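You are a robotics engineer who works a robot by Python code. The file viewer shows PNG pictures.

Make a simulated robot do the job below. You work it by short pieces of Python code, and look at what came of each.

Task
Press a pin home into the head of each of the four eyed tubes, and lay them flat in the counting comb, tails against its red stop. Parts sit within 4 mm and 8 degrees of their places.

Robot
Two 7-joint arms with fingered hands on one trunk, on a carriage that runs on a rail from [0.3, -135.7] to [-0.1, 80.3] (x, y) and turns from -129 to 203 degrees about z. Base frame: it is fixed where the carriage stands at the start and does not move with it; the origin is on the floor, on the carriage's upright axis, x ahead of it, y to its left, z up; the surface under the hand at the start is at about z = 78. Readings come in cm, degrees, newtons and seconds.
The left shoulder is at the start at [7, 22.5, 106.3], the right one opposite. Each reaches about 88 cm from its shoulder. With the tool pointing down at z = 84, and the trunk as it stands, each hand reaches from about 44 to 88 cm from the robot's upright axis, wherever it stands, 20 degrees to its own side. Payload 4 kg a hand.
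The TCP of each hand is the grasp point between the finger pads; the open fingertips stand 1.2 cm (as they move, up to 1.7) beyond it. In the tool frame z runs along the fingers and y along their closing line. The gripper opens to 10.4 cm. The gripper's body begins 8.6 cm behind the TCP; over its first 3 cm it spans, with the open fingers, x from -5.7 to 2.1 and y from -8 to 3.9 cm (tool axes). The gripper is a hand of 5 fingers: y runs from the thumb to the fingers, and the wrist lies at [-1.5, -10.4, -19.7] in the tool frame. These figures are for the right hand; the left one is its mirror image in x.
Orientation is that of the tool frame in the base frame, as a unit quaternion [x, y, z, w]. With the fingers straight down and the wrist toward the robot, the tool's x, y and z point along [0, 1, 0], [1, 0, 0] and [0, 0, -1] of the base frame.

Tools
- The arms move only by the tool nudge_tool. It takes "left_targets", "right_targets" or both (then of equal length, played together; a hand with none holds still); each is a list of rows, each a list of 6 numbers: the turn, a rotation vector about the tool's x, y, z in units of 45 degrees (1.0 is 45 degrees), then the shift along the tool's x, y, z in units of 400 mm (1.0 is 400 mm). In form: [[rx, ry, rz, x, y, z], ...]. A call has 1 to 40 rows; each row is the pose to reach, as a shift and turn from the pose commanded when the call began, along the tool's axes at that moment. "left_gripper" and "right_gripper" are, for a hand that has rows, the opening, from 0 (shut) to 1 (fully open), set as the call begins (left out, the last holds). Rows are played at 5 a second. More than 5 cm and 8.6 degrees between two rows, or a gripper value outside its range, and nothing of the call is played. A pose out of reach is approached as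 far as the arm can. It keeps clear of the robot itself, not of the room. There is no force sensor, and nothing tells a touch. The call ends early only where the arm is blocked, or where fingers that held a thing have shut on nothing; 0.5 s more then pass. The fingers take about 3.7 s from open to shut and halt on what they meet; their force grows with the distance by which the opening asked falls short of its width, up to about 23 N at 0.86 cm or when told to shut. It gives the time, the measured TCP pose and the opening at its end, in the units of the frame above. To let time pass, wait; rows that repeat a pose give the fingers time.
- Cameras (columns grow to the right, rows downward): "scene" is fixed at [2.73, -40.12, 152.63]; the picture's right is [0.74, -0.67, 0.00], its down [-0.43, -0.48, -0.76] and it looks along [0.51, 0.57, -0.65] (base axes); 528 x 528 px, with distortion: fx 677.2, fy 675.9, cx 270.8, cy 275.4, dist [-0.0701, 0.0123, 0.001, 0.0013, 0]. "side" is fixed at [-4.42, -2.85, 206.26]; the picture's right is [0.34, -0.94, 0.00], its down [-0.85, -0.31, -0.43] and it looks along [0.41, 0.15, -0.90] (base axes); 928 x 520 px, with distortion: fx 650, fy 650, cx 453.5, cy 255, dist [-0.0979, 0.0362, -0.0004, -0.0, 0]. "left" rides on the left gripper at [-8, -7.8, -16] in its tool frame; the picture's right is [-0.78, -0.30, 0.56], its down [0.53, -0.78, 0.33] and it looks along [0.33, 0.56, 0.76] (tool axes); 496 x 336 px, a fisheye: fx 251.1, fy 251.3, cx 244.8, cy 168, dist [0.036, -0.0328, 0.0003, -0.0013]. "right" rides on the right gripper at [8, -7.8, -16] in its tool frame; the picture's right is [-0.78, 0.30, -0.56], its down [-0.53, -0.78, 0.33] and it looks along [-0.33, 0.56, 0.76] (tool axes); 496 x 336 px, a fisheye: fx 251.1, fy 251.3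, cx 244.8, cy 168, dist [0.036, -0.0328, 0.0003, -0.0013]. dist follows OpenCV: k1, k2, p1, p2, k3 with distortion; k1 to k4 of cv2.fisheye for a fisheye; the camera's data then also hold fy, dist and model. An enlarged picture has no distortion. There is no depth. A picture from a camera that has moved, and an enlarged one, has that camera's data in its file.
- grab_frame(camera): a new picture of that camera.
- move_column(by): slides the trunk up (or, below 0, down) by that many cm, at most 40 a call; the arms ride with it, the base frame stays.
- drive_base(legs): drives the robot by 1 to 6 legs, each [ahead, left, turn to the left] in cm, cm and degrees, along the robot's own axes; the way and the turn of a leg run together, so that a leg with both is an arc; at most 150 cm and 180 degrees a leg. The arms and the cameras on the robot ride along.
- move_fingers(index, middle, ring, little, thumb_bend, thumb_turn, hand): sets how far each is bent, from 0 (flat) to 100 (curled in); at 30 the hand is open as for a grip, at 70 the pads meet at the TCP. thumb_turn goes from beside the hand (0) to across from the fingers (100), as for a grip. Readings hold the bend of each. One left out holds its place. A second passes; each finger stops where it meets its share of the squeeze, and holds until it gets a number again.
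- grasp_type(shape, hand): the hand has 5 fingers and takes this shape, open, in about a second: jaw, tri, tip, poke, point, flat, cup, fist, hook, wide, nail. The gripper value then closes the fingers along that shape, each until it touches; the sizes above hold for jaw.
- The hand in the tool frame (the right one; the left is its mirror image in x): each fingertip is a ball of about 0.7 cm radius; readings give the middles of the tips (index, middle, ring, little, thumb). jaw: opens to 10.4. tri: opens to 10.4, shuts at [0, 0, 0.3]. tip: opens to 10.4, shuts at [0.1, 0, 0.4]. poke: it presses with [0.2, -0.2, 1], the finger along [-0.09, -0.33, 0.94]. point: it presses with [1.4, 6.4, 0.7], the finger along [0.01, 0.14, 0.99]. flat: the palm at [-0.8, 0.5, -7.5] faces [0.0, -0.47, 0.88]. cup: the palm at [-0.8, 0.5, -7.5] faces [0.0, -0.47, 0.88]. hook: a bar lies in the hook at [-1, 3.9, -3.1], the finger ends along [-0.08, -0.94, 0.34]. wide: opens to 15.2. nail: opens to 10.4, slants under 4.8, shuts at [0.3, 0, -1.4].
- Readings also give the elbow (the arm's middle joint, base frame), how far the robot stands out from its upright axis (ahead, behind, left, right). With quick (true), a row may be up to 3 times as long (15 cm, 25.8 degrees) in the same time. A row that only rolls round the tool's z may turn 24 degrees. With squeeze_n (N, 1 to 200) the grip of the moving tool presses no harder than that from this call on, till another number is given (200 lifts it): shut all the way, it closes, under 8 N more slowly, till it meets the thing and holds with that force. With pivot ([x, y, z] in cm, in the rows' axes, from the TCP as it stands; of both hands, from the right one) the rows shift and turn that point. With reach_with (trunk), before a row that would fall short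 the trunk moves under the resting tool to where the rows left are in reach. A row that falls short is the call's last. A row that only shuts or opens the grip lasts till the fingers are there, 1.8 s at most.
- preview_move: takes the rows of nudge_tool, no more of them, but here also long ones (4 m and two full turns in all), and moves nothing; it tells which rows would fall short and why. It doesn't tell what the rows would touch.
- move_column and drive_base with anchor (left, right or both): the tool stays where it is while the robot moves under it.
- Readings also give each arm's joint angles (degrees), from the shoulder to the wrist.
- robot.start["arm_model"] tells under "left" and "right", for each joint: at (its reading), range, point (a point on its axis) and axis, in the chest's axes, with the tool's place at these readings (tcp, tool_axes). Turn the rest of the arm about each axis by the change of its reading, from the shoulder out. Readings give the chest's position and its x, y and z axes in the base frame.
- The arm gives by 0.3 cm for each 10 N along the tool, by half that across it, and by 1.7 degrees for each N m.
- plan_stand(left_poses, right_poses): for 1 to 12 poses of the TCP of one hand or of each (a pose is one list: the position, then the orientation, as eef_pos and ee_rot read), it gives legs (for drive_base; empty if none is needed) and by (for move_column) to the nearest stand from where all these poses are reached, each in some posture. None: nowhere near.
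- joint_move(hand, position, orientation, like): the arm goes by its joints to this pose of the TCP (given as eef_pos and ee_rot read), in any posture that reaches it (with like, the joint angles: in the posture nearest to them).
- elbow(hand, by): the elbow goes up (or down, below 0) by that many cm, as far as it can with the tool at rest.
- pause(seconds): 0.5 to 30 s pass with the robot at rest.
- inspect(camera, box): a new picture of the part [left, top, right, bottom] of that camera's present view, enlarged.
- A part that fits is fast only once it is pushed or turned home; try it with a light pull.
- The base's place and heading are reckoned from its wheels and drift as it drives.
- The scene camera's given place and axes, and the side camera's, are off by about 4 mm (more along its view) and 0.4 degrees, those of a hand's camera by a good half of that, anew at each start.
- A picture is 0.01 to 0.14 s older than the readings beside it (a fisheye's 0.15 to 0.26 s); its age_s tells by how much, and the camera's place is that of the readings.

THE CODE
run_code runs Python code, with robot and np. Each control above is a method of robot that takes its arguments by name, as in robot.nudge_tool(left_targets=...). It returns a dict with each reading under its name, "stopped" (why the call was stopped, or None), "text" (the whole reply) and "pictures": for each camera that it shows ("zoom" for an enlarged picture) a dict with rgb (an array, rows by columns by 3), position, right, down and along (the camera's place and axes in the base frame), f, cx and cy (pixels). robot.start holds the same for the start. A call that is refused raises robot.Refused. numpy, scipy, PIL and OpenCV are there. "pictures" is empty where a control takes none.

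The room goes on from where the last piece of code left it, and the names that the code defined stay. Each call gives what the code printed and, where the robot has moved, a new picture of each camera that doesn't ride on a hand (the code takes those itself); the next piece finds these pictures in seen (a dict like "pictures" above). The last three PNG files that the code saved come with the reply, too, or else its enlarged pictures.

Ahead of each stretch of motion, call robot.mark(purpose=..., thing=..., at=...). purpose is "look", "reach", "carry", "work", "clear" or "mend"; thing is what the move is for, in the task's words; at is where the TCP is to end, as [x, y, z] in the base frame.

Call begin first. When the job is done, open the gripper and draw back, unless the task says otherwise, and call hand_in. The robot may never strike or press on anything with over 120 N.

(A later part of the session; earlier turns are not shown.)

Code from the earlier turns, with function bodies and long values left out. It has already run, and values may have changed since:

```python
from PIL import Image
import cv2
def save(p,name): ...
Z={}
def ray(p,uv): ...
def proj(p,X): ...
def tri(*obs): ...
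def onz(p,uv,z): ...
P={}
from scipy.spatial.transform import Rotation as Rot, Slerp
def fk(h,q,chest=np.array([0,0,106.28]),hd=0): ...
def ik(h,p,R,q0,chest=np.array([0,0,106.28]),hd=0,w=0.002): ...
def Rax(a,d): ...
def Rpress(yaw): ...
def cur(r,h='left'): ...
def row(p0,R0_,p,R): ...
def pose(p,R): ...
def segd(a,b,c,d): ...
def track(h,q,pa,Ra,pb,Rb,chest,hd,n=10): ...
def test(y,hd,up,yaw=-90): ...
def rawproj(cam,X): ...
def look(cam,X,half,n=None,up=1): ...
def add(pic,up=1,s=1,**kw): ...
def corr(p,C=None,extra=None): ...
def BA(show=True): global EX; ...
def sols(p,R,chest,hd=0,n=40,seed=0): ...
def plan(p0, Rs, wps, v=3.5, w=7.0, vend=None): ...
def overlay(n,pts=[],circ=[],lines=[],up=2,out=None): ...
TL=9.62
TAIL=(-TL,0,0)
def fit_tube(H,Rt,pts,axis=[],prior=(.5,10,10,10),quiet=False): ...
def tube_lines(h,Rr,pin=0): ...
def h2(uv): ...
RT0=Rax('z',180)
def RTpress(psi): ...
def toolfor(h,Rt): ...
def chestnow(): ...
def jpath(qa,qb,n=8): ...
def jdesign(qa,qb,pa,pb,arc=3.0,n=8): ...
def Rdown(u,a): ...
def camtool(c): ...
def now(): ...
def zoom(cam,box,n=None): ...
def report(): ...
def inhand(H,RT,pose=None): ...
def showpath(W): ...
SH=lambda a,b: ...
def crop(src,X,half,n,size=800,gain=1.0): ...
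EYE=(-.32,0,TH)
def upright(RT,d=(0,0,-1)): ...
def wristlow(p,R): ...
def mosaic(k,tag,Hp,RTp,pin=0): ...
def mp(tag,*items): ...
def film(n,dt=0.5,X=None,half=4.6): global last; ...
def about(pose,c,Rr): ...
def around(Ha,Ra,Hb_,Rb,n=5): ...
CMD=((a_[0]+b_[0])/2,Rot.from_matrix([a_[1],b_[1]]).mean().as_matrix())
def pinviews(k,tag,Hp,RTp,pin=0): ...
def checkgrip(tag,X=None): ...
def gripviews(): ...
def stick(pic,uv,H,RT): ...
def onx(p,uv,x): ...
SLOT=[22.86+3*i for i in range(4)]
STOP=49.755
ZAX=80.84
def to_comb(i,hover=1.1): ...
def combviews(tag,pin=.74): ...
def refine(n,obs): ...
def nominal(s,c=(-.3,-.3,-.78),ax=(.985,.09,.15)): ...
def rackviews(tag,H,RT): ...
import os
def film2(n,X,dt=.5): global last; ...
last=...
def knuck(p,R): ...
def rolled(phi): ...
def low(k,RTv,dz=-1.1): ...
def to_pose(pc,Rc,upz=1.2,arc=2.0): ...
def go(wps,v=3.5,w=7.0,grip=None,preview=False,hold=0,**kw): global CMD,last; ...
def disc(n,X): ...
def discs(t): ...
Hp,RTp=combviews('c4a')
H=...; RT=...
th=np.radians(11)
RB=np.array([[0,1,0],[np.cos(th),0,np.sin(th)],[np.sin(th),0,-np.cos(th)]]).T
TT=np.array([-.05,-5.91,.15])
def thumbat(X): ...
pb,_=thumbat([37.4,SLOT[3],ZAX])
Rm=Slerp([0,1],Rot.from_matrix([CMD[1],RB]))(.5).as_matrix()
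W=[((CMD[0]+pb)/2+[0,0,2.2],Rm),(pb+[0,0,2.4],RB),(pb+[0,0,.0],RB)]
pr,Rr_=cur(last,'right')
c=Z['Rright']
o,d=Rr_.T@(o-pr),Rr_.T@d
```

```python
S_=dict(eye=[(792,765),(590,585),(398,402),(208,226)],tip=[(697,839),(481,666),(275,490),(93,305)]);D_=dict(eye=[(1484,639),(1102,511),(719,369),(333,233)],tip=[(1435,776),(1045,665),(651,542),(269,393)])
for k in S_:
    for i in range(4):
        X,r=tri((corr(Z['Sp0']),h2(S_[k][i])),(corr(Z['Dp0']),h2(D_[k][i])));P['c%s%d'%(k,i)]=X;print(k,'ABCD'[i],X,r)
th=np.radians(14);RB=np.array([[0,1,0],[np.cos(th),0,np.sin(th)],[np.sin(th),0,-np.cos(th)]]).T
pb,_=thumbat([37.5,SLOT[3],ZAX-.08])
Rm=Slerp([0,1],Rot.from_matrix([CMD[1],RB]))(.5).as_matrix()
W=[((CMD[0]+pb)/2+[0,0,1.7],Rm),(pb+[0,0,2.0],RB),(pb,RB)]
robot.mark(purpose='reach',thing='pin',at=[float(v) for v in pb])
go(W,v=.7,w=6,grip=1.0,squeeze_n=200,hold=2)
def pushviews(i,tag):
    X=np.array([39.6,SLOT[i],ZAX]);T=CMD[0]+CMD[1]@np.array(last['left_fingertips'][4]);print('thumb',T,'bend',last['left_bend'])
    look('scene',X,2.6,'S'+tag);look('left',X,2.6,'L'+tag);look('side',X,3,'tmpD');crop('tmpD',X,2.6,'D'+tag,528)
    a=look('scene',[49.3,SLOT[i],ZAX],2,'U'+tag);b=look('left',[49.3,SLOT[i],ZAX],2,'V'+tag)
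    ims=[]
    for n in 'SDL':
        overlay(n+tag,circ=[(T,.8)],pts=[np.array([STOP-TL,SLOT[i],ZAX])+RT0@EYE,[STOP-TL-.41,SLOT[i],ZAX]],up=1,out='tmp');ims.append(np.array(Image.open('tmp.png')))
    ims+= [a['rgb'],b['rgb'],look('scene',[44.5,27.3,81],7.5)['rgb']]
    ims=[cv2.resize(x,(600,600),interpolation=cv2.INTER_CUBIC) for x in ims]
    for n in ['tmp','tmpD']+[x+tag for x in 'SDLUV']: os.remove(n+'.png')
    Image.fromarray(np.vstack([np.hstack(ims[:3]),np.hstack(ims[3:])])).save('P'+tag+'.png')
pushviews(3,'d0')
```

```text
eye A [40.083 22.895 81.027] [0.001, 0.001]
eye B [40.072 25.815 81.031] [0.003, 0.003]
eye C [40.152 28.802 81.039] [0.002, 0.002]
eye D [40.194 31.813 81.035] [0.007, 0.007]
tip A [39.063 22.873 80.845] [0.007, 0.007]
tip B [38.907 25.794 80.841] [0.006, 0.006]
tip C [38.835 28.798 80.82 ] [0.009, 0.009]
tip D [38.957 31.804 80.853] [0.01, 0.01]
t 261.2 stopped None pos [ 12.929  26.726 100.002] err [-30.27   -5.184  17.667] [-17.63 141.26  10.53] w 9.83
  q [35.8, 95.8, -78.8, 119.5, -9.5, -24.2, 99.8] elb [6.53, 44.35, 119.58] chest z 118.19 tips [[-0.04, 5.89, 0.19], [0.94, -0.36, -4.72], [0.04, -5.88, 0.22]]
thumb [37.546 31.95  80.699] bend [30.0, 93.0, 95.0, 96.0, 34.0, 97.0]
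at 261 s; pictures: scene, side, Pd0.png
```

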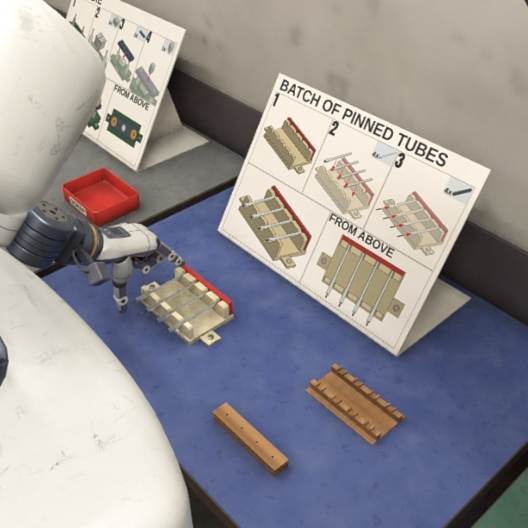

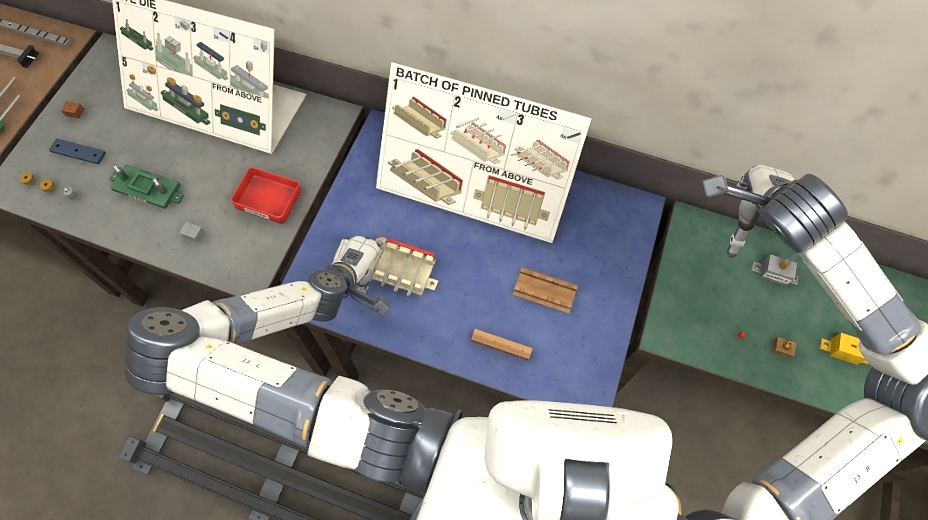

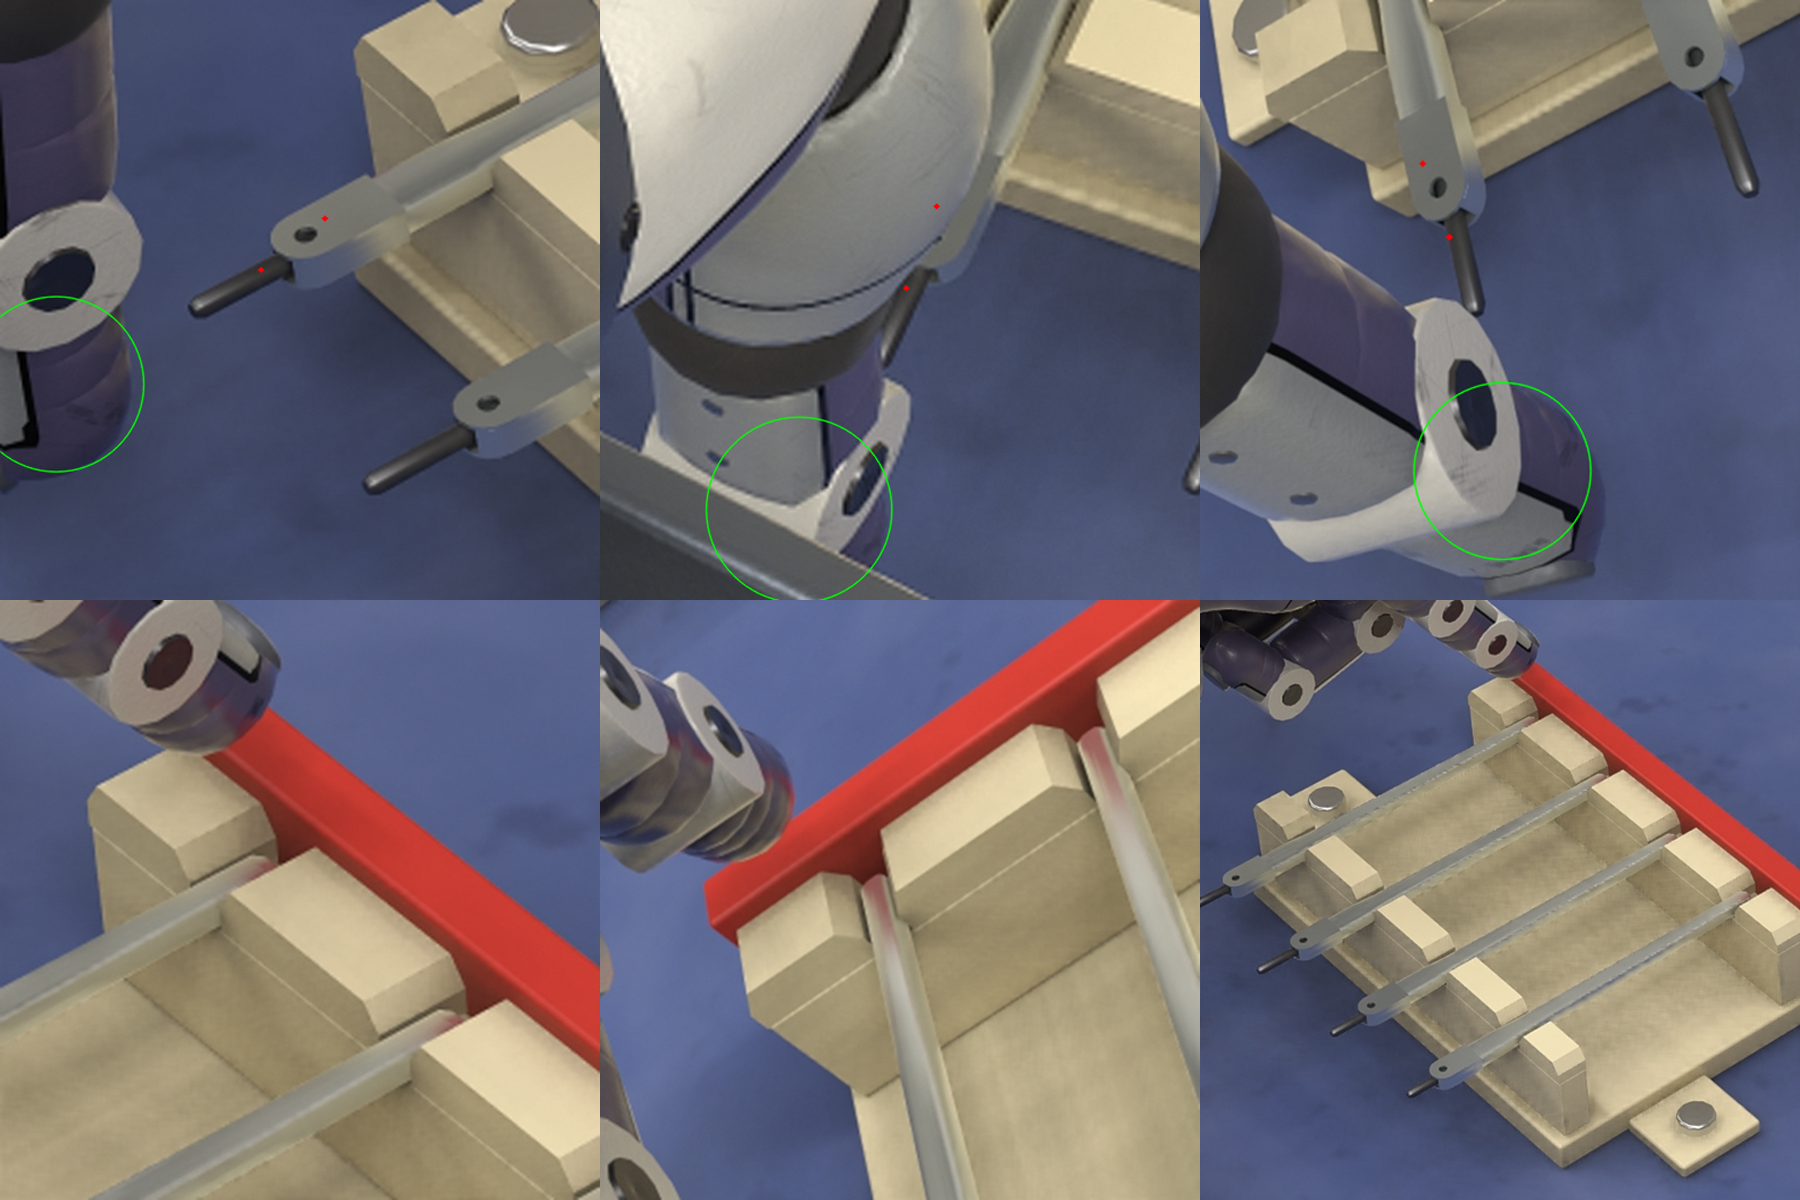

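```python
print(last['left_eef_pos'],CMD[0])
f=lambda uv,n:(np.array([uv[0]%600,uv[1]%600])+.5)*Z[n]['rgb'].shape[0]/600-.5
print([Z[n+'d0']['rgb'].shape for n in 'SDL'])
X,r=tri(*[(corr(Z[n+'d0']),f(uv,n+'d0')) for n,uv in (('S',(58,279)),('D',(866,480)))]);print(X,r,CMD[1].T@(X-CMD[0]))
X,r=tri(*[(corr(Z[n+'d0']),f(uv,n+'d0')) for n,uv in (('S',(58,279)),('D',(866,480)),('L',(1474,404)))]);print(X,r,CMD[1].T@(X-CMD[0]))
```

```text
[43.13, 31.84, 82.36] [43.198 31.91  82.335]
[(528, 528, 3), (528, 528, 3), (496, 496, 3)]
[37.248 30.914 82.898] [0.001, 0.001] [-0.996 -5.638 -1.986]
[37.241 30.896 82.888] [0.019, 0.021, 0.039] [-1.014 -5.646 -1.978]
at 261 s; pictures: none, as the robot has not moved
```

```python
c=Z['Lc4b'];Rm=c['tool'][1].T@np.array([c['right'],c['down'],c['along']]).T
tg=thumbat([39.35,SLOT[3]-.01,ZAX-.08])
robot.mark(purpose='work',thing='pin',at=[float(v) for v in tg[0]])
go([tg],v=.3,hold=1);pushviews(3,'d1')
```

```text
t 263.7 stopped None pos [44.704 31.892 82.272] err [-0.344 -0.008 -0.064] [0.1  0.37 0.05] w 9.69
  q [35.7, 93.5, -76.1, 117.3, -2.6, -24.0, 93.2] elb [7.16, 44.4, 118.4] chest z 118.27 tips [[-0.04, 5.89, 0.19], [0.94, -0.36, -4.72], [-0.07, -5.87, 0.08]]
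thumb [39.372 31.83  80.838] bend [30.0, 93.0, 95.0, 96.0, 36.0, 97.0]
at 265 s; pictures: scene, side, Pd1.png
```

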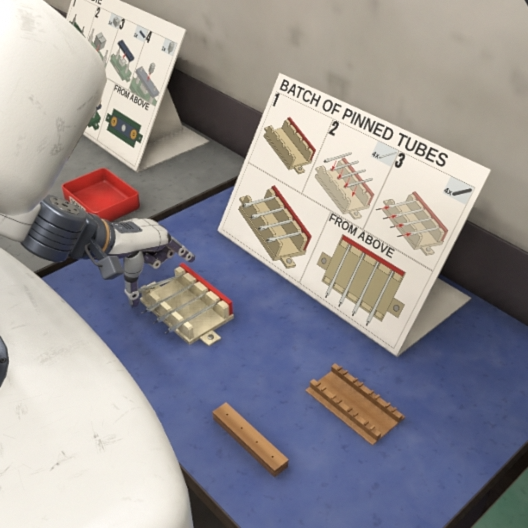

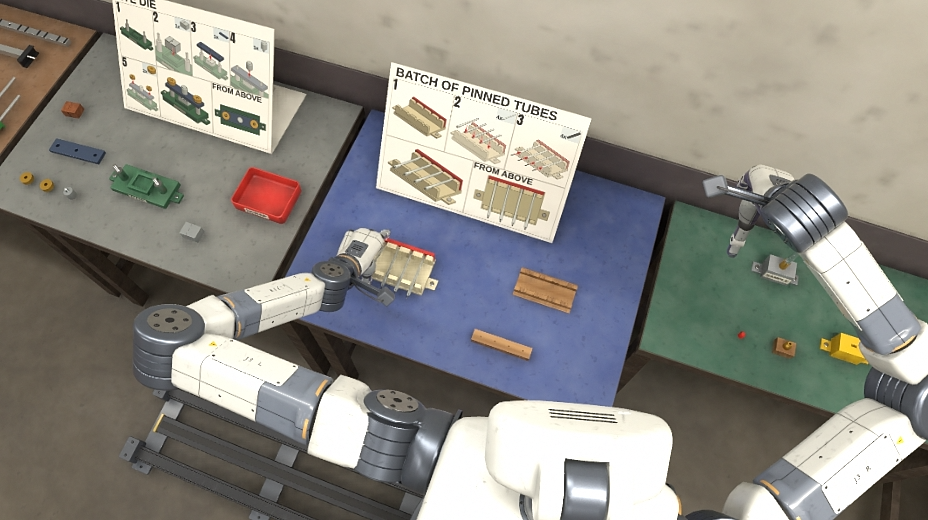

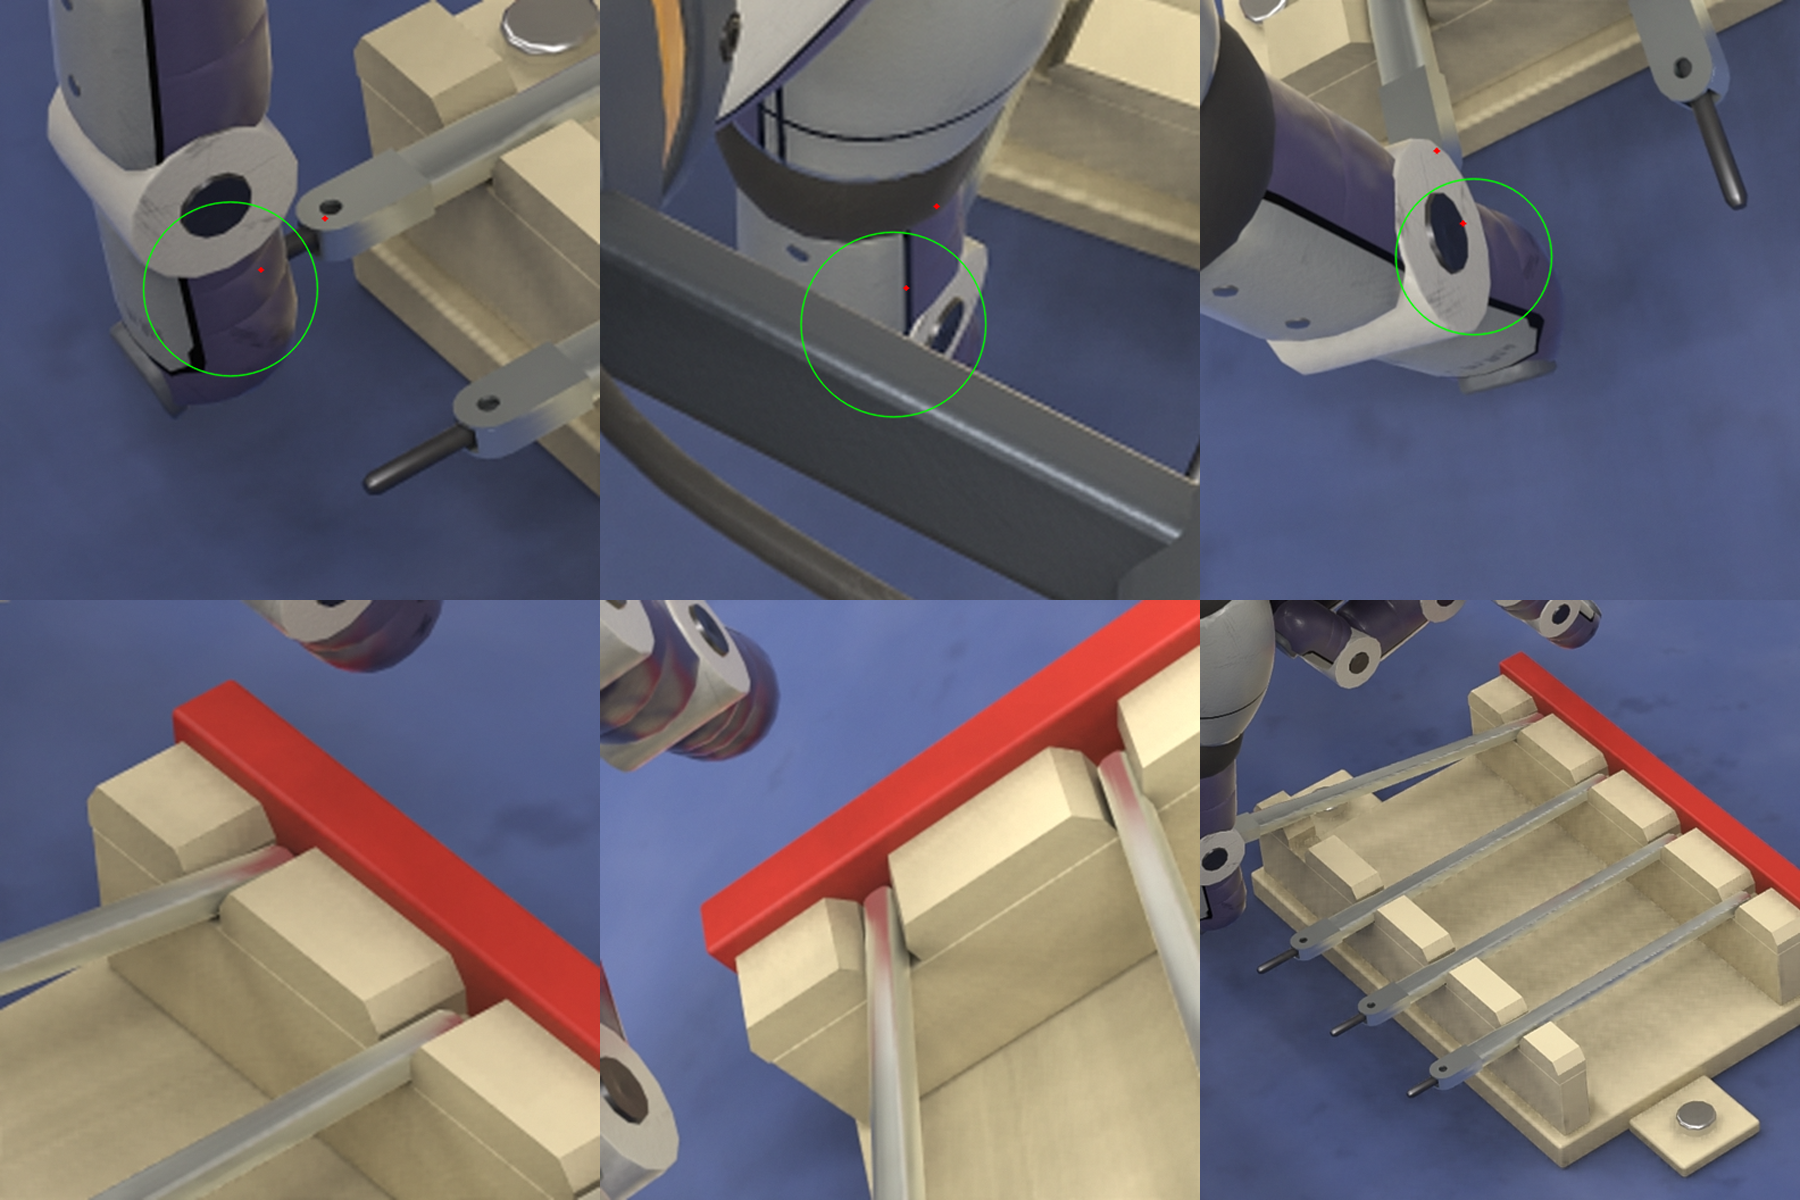

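```python
X=np.array([41,31.9,82.3]);look('scene',X,3.5,'Sd2',up=2);look('left',[44,31.9,81.8],5.5,'Ld2',up=2);look('side',[44,31.9,81.8],6,'Dd2',up=2)
```

```text
at 265 s; pictures: Sd2.png, Ld2.png, Dd2.png
```

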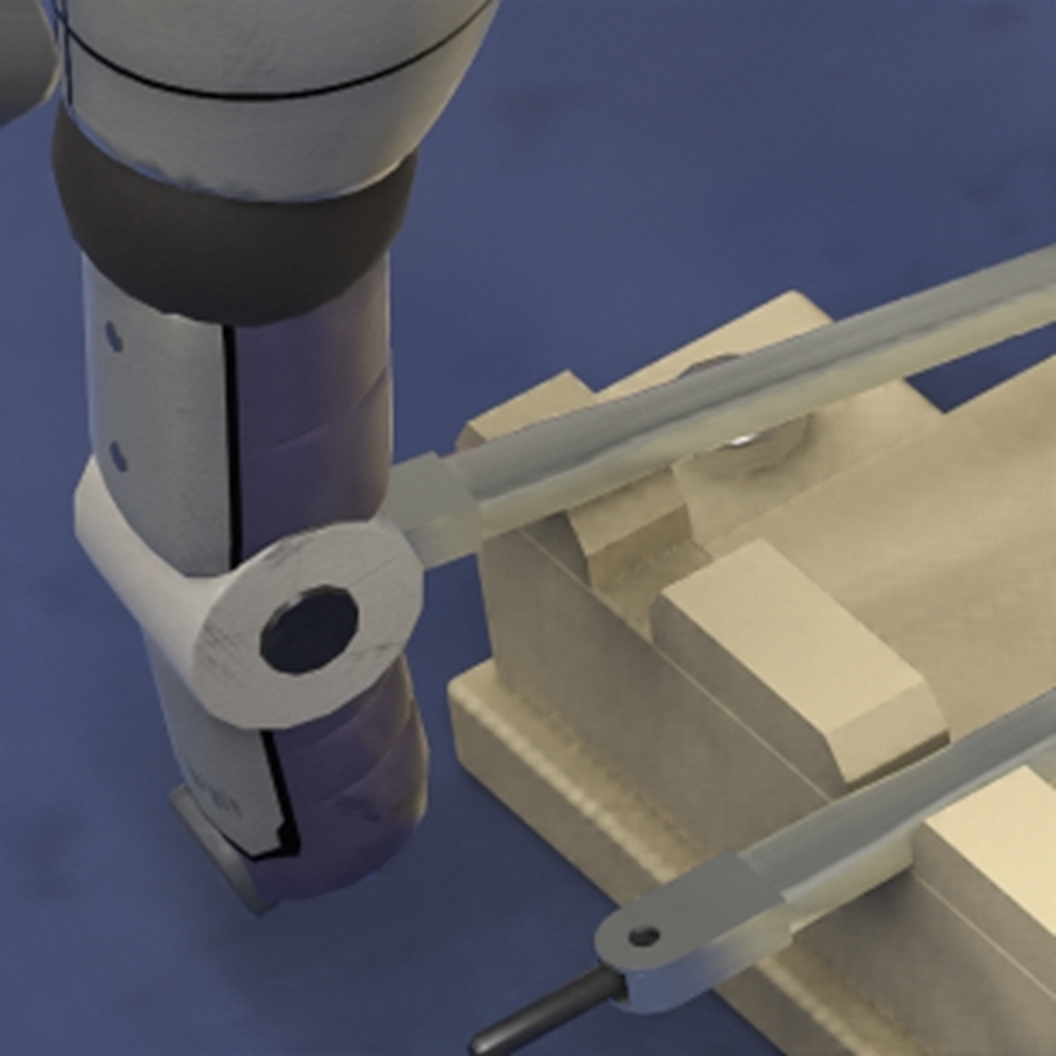

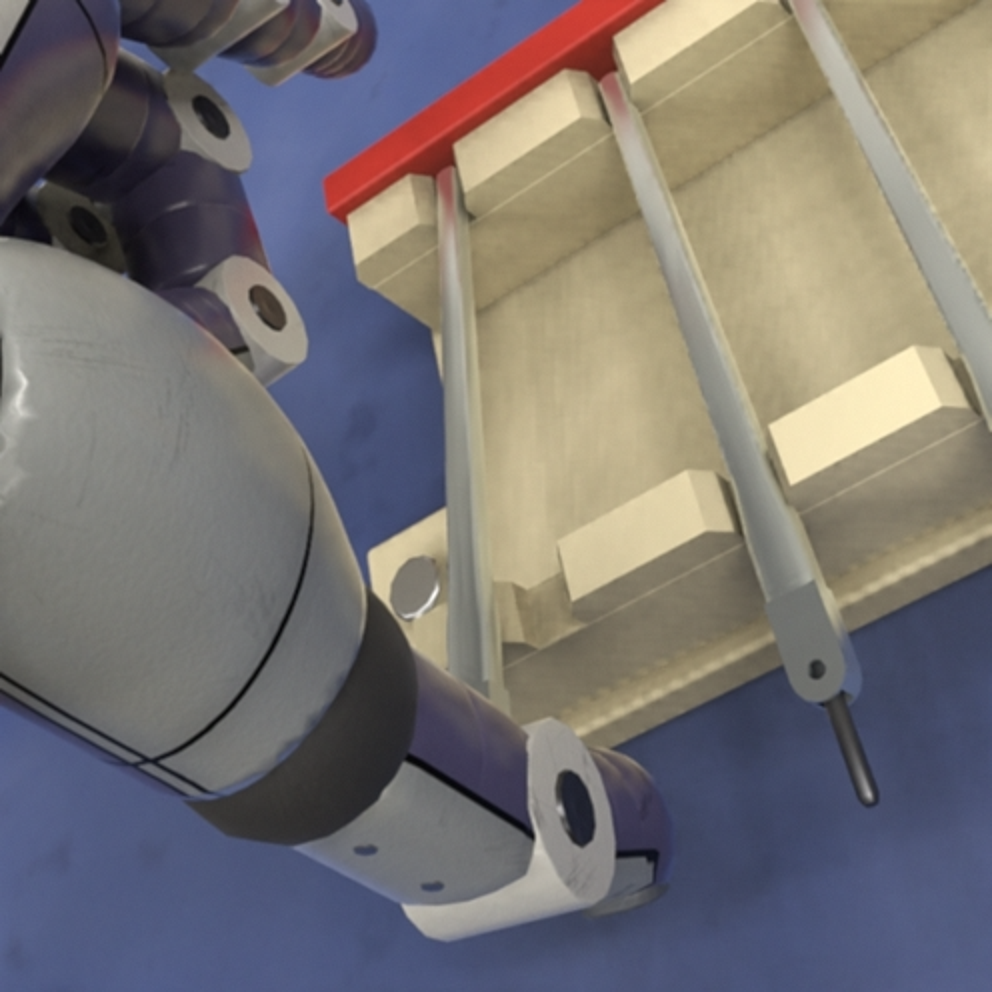

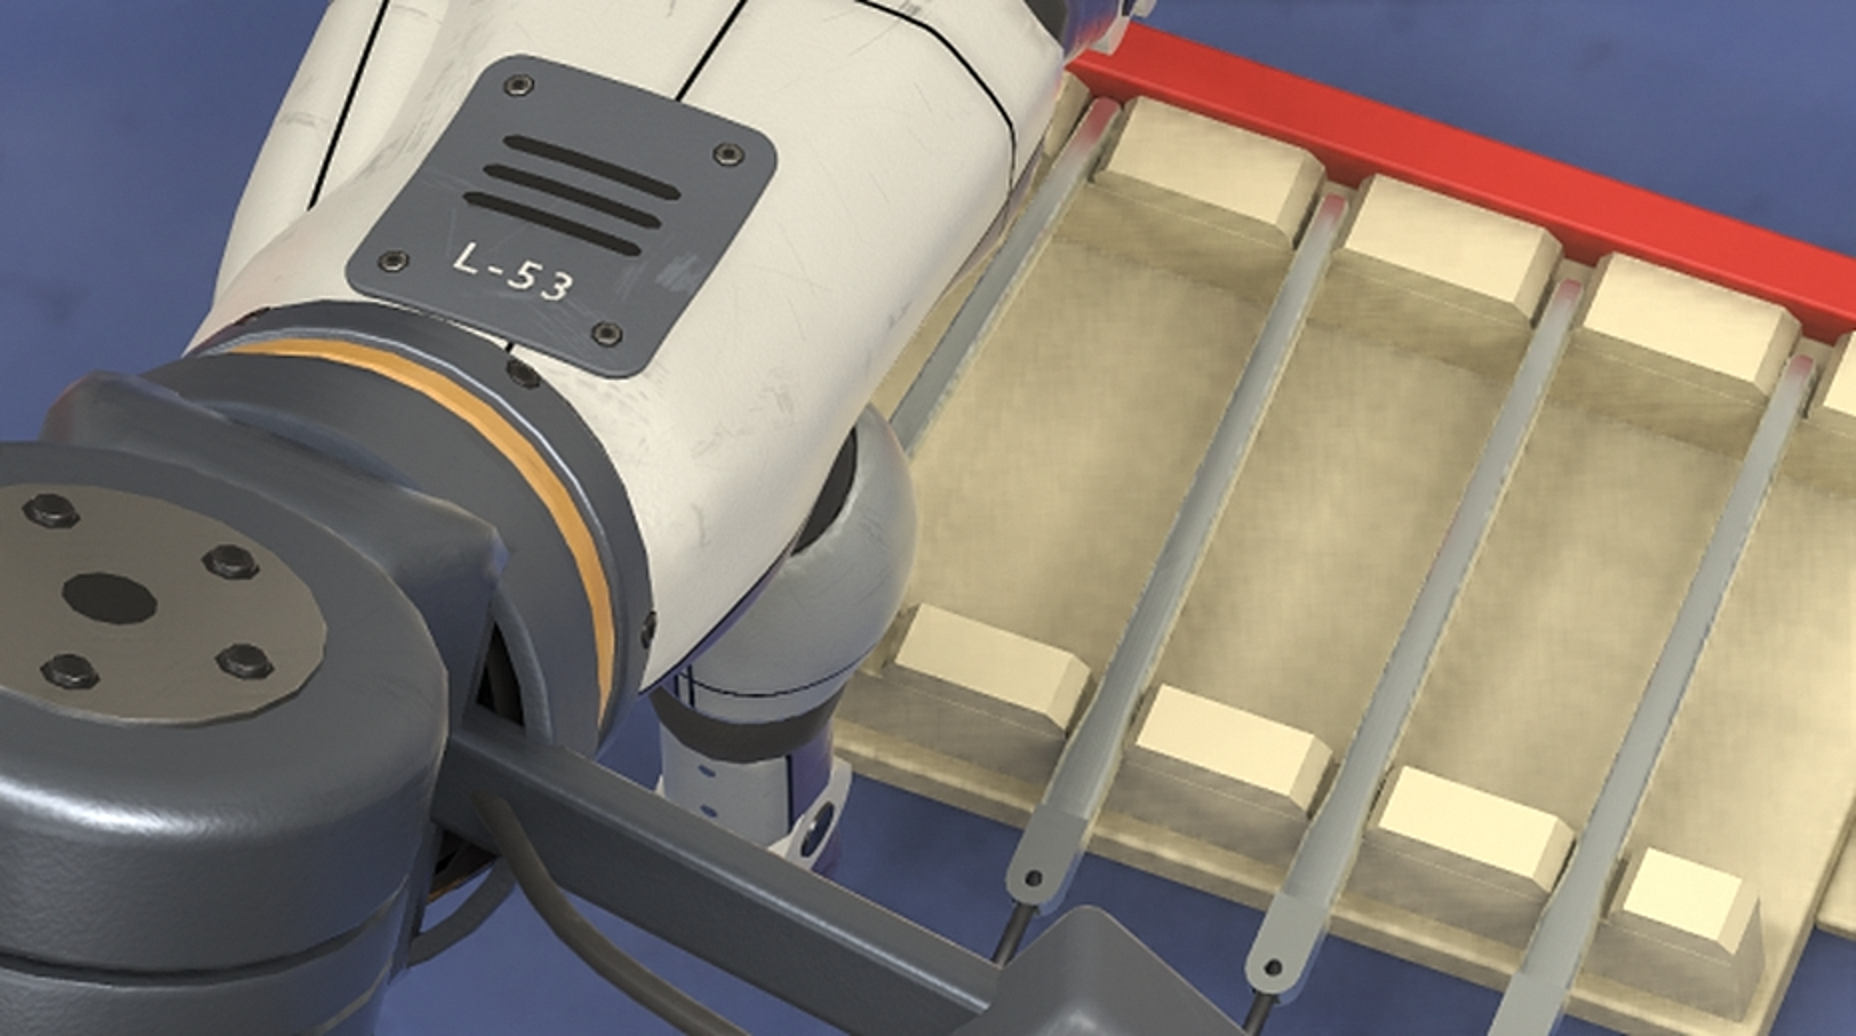

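```python
RTq=upright(RT0,(-1,0,.15));Hq=np.array([STOP,SLOT[3],ZAX])+TL*RTq[:,0]
print(RT0,SH(1,1),EYE,TAIL)
H,RT=fit_tube(Hq,RTq,[(SH(-1,1),'Sd2',h2((433,453)),1.5),(SH(1,1),'Sd2',h2((474,499)),1.5),(SH(1,-1),'Sd2',h2((479,551)),1.5),(TAIL,'Dd2',h2((1107,104)),2.5),(TAIL,'Ld2',h2((447,170)),3)],axis=[('Dd2',h2((905,432)),1.5),('Dd2',h2((1010,262)),1.5),('Ld2',h2((477,680)),3),('Sd2',h2((1050,288)),2)],prior=(1,10,10,10))
for n in('Sd2','Ld2','Dd2'): overlay(n,lines=tube_lines(H,RT,.7),out='o'+n)
X,r=tri((corr(Z['Sd2']),h2((309,630))),(corr(Z['Dd2']),h2((818,828))));print('IP',X,r)
```

```text
[[-1. -0.  0.]
 [ 0. -1.  0.]
 [ 0.  0.  1.]] (-1.2, 0.315, 0.197) (-0.32, 0, 0.197) (-9.62, 0, 0)
res [-0.8  0.4  0.7  0.6  0.3 -0.7  0.3  0.2  0.5  0.4  0.1 -0.1  0.4  0.5] sd [0.04 0.08 0.08 2.77 0.53 0.6 ]
mouth [40.186 32.773 81.621] axis [-0.991  0.096  0.092] top [0.096 0.046 0.994] tail [49.721 31.852 80.74 ]
IP [39.234 30.863 82.872] [0.002, 0.002]
at 265 s; pictures: oSd2.png, oLd2.png, oDd2.png
```

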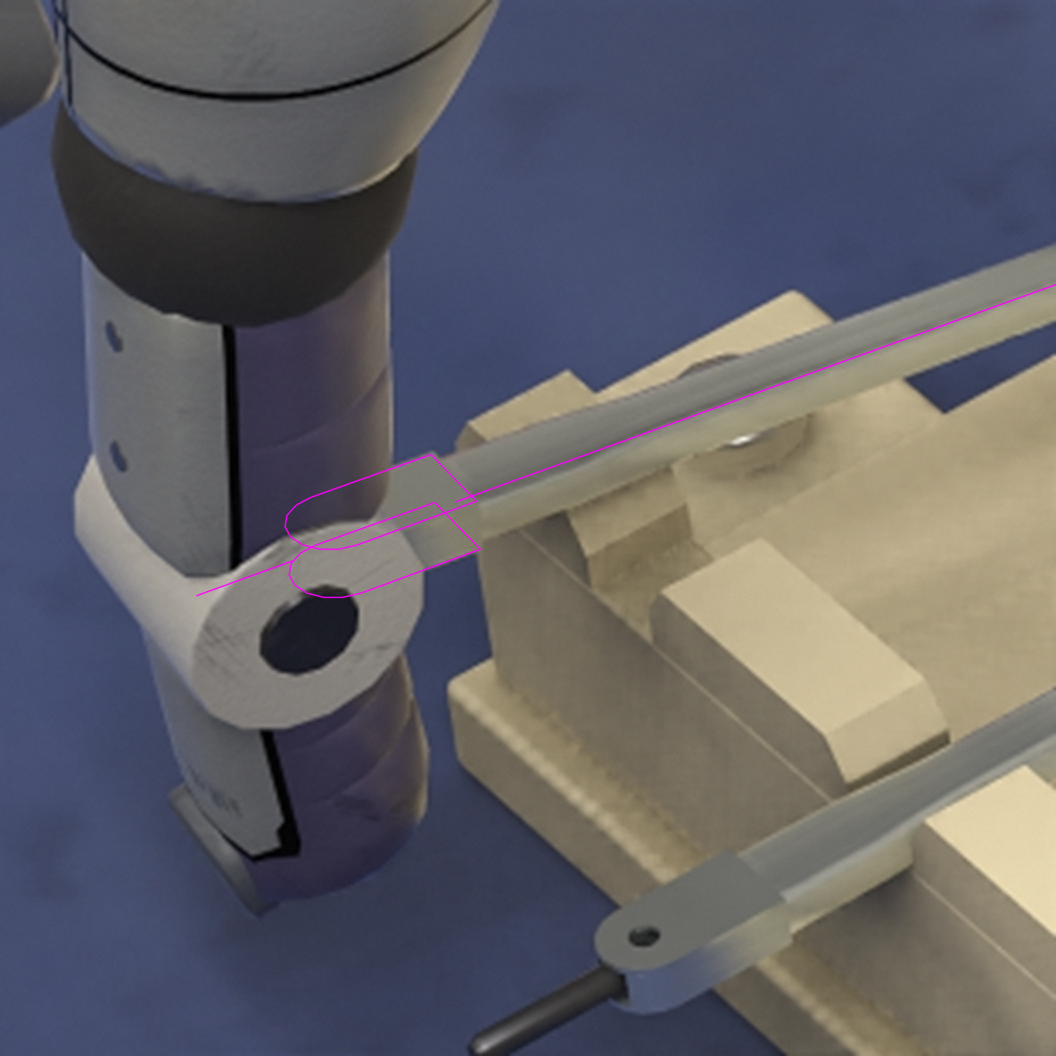

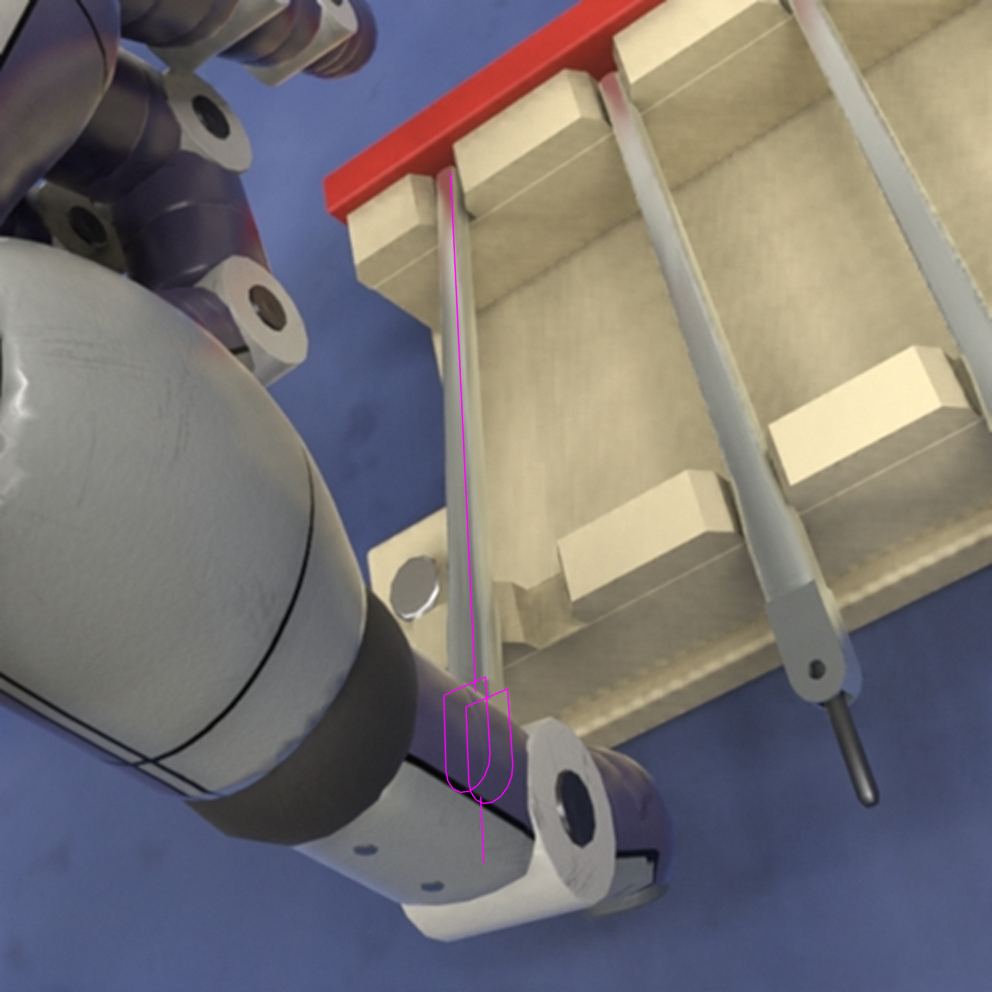

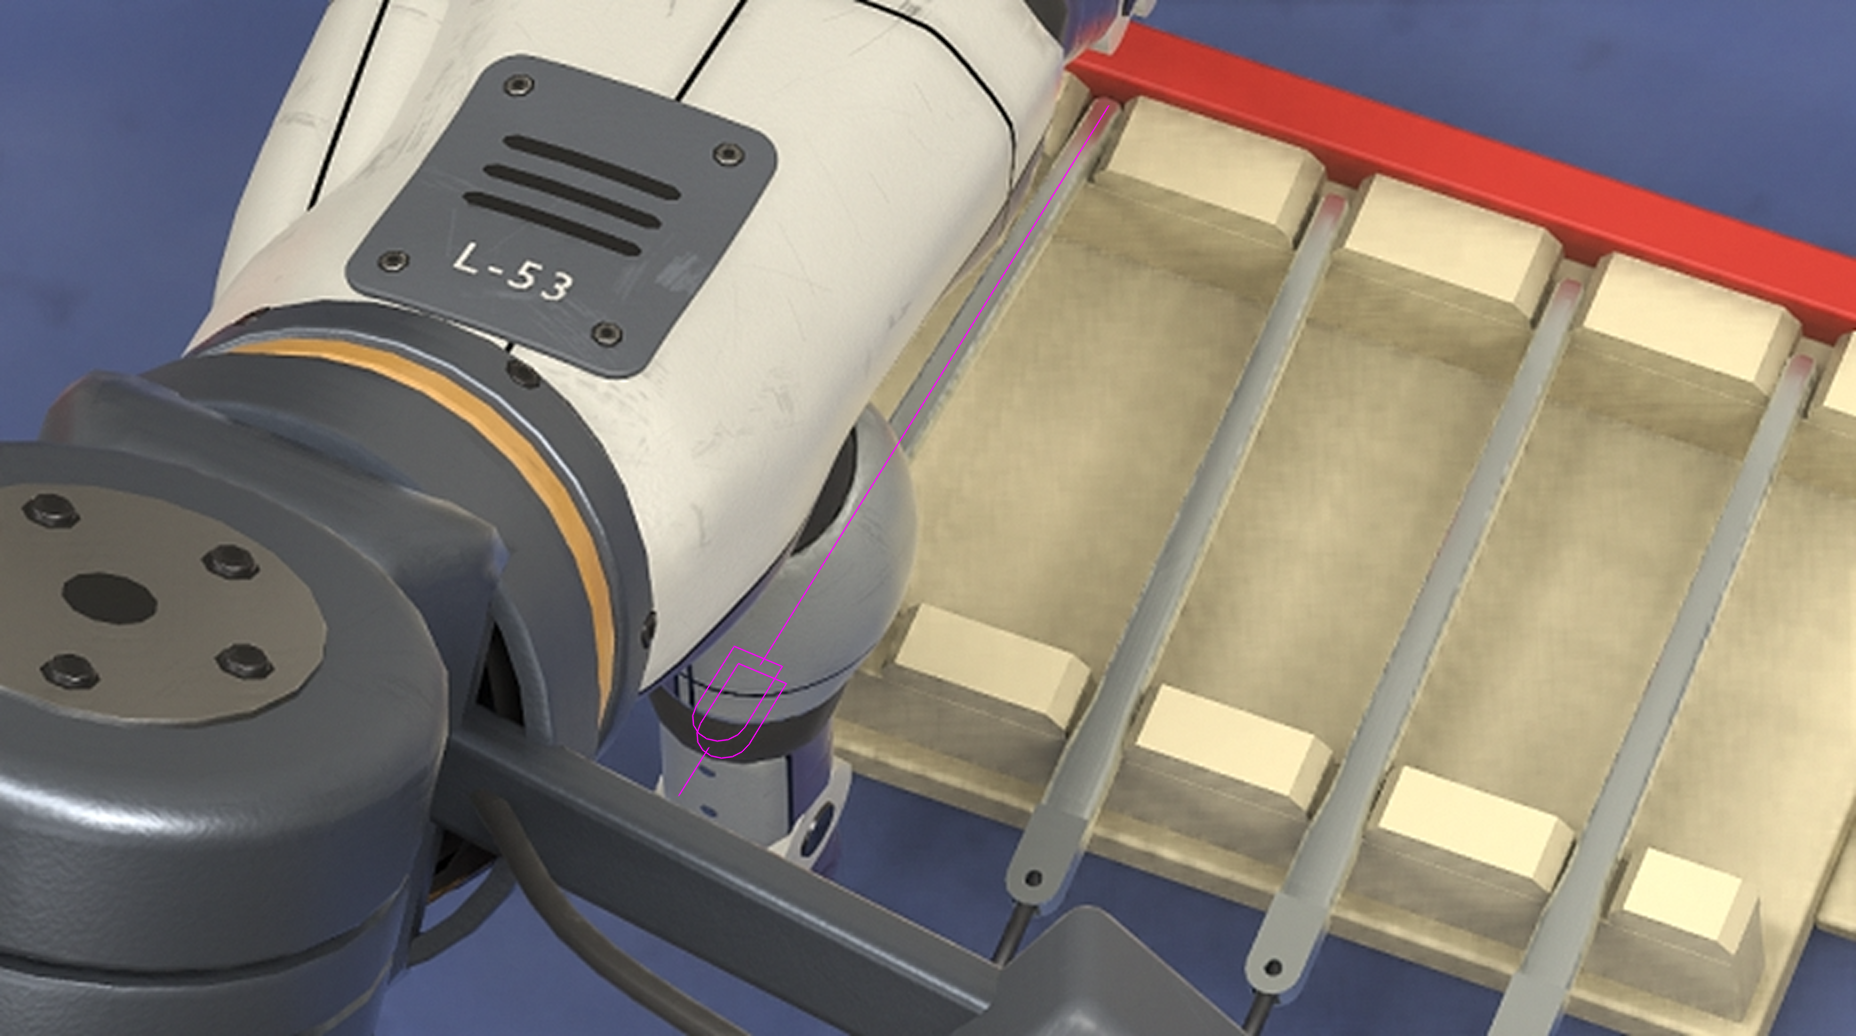

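```python
X,r=tri(*[(corr(Z[n+'d1']),f(uv,n+'d1')) for n,uv in (('S',(216,204)),('D',(946,325)))]);print('IP under load',X,r)
HD,RTD=H,RT
tg=(CMD[0]+[-.5,-.25,2.8],CMD[1])
robot.mark(purpose='mend',thing='eyed tube',at=[float(v) for v in tg[0]])
go([(CMD[0]+[-.3,-.2,.5],CMD[1]),tg],v=.9)
X=np.array([40.5,31.5,81.3]);look('scene',X,3,'Sd3',up=2);look('left',X,3,'Ld3',up=2);look('side',X,3,'Dd3',up=2)
```

```text
IP under load [38.834 30.838 82.871] [0.03, 0.03]
t 266.1 stopped None pos [44.449 31.589 85.123] err [-0.099 -0.061 -0.012] [0.21 0.2  0.09] w 10.38
  q [35.8, 97.0, -73.3, 120.9, 3.8, -24.3, 88.5] elb [6.38, 44.64, 120.46] chest z 118.19 tips [[-0.04, 5.89, 0.19], [0.94, -0.36, -4.72], [-0.03, -5.89, 0.26]]
at 266 s; pictures: scene, side, Sd3.png, Ld3.png, Dd3.png
```

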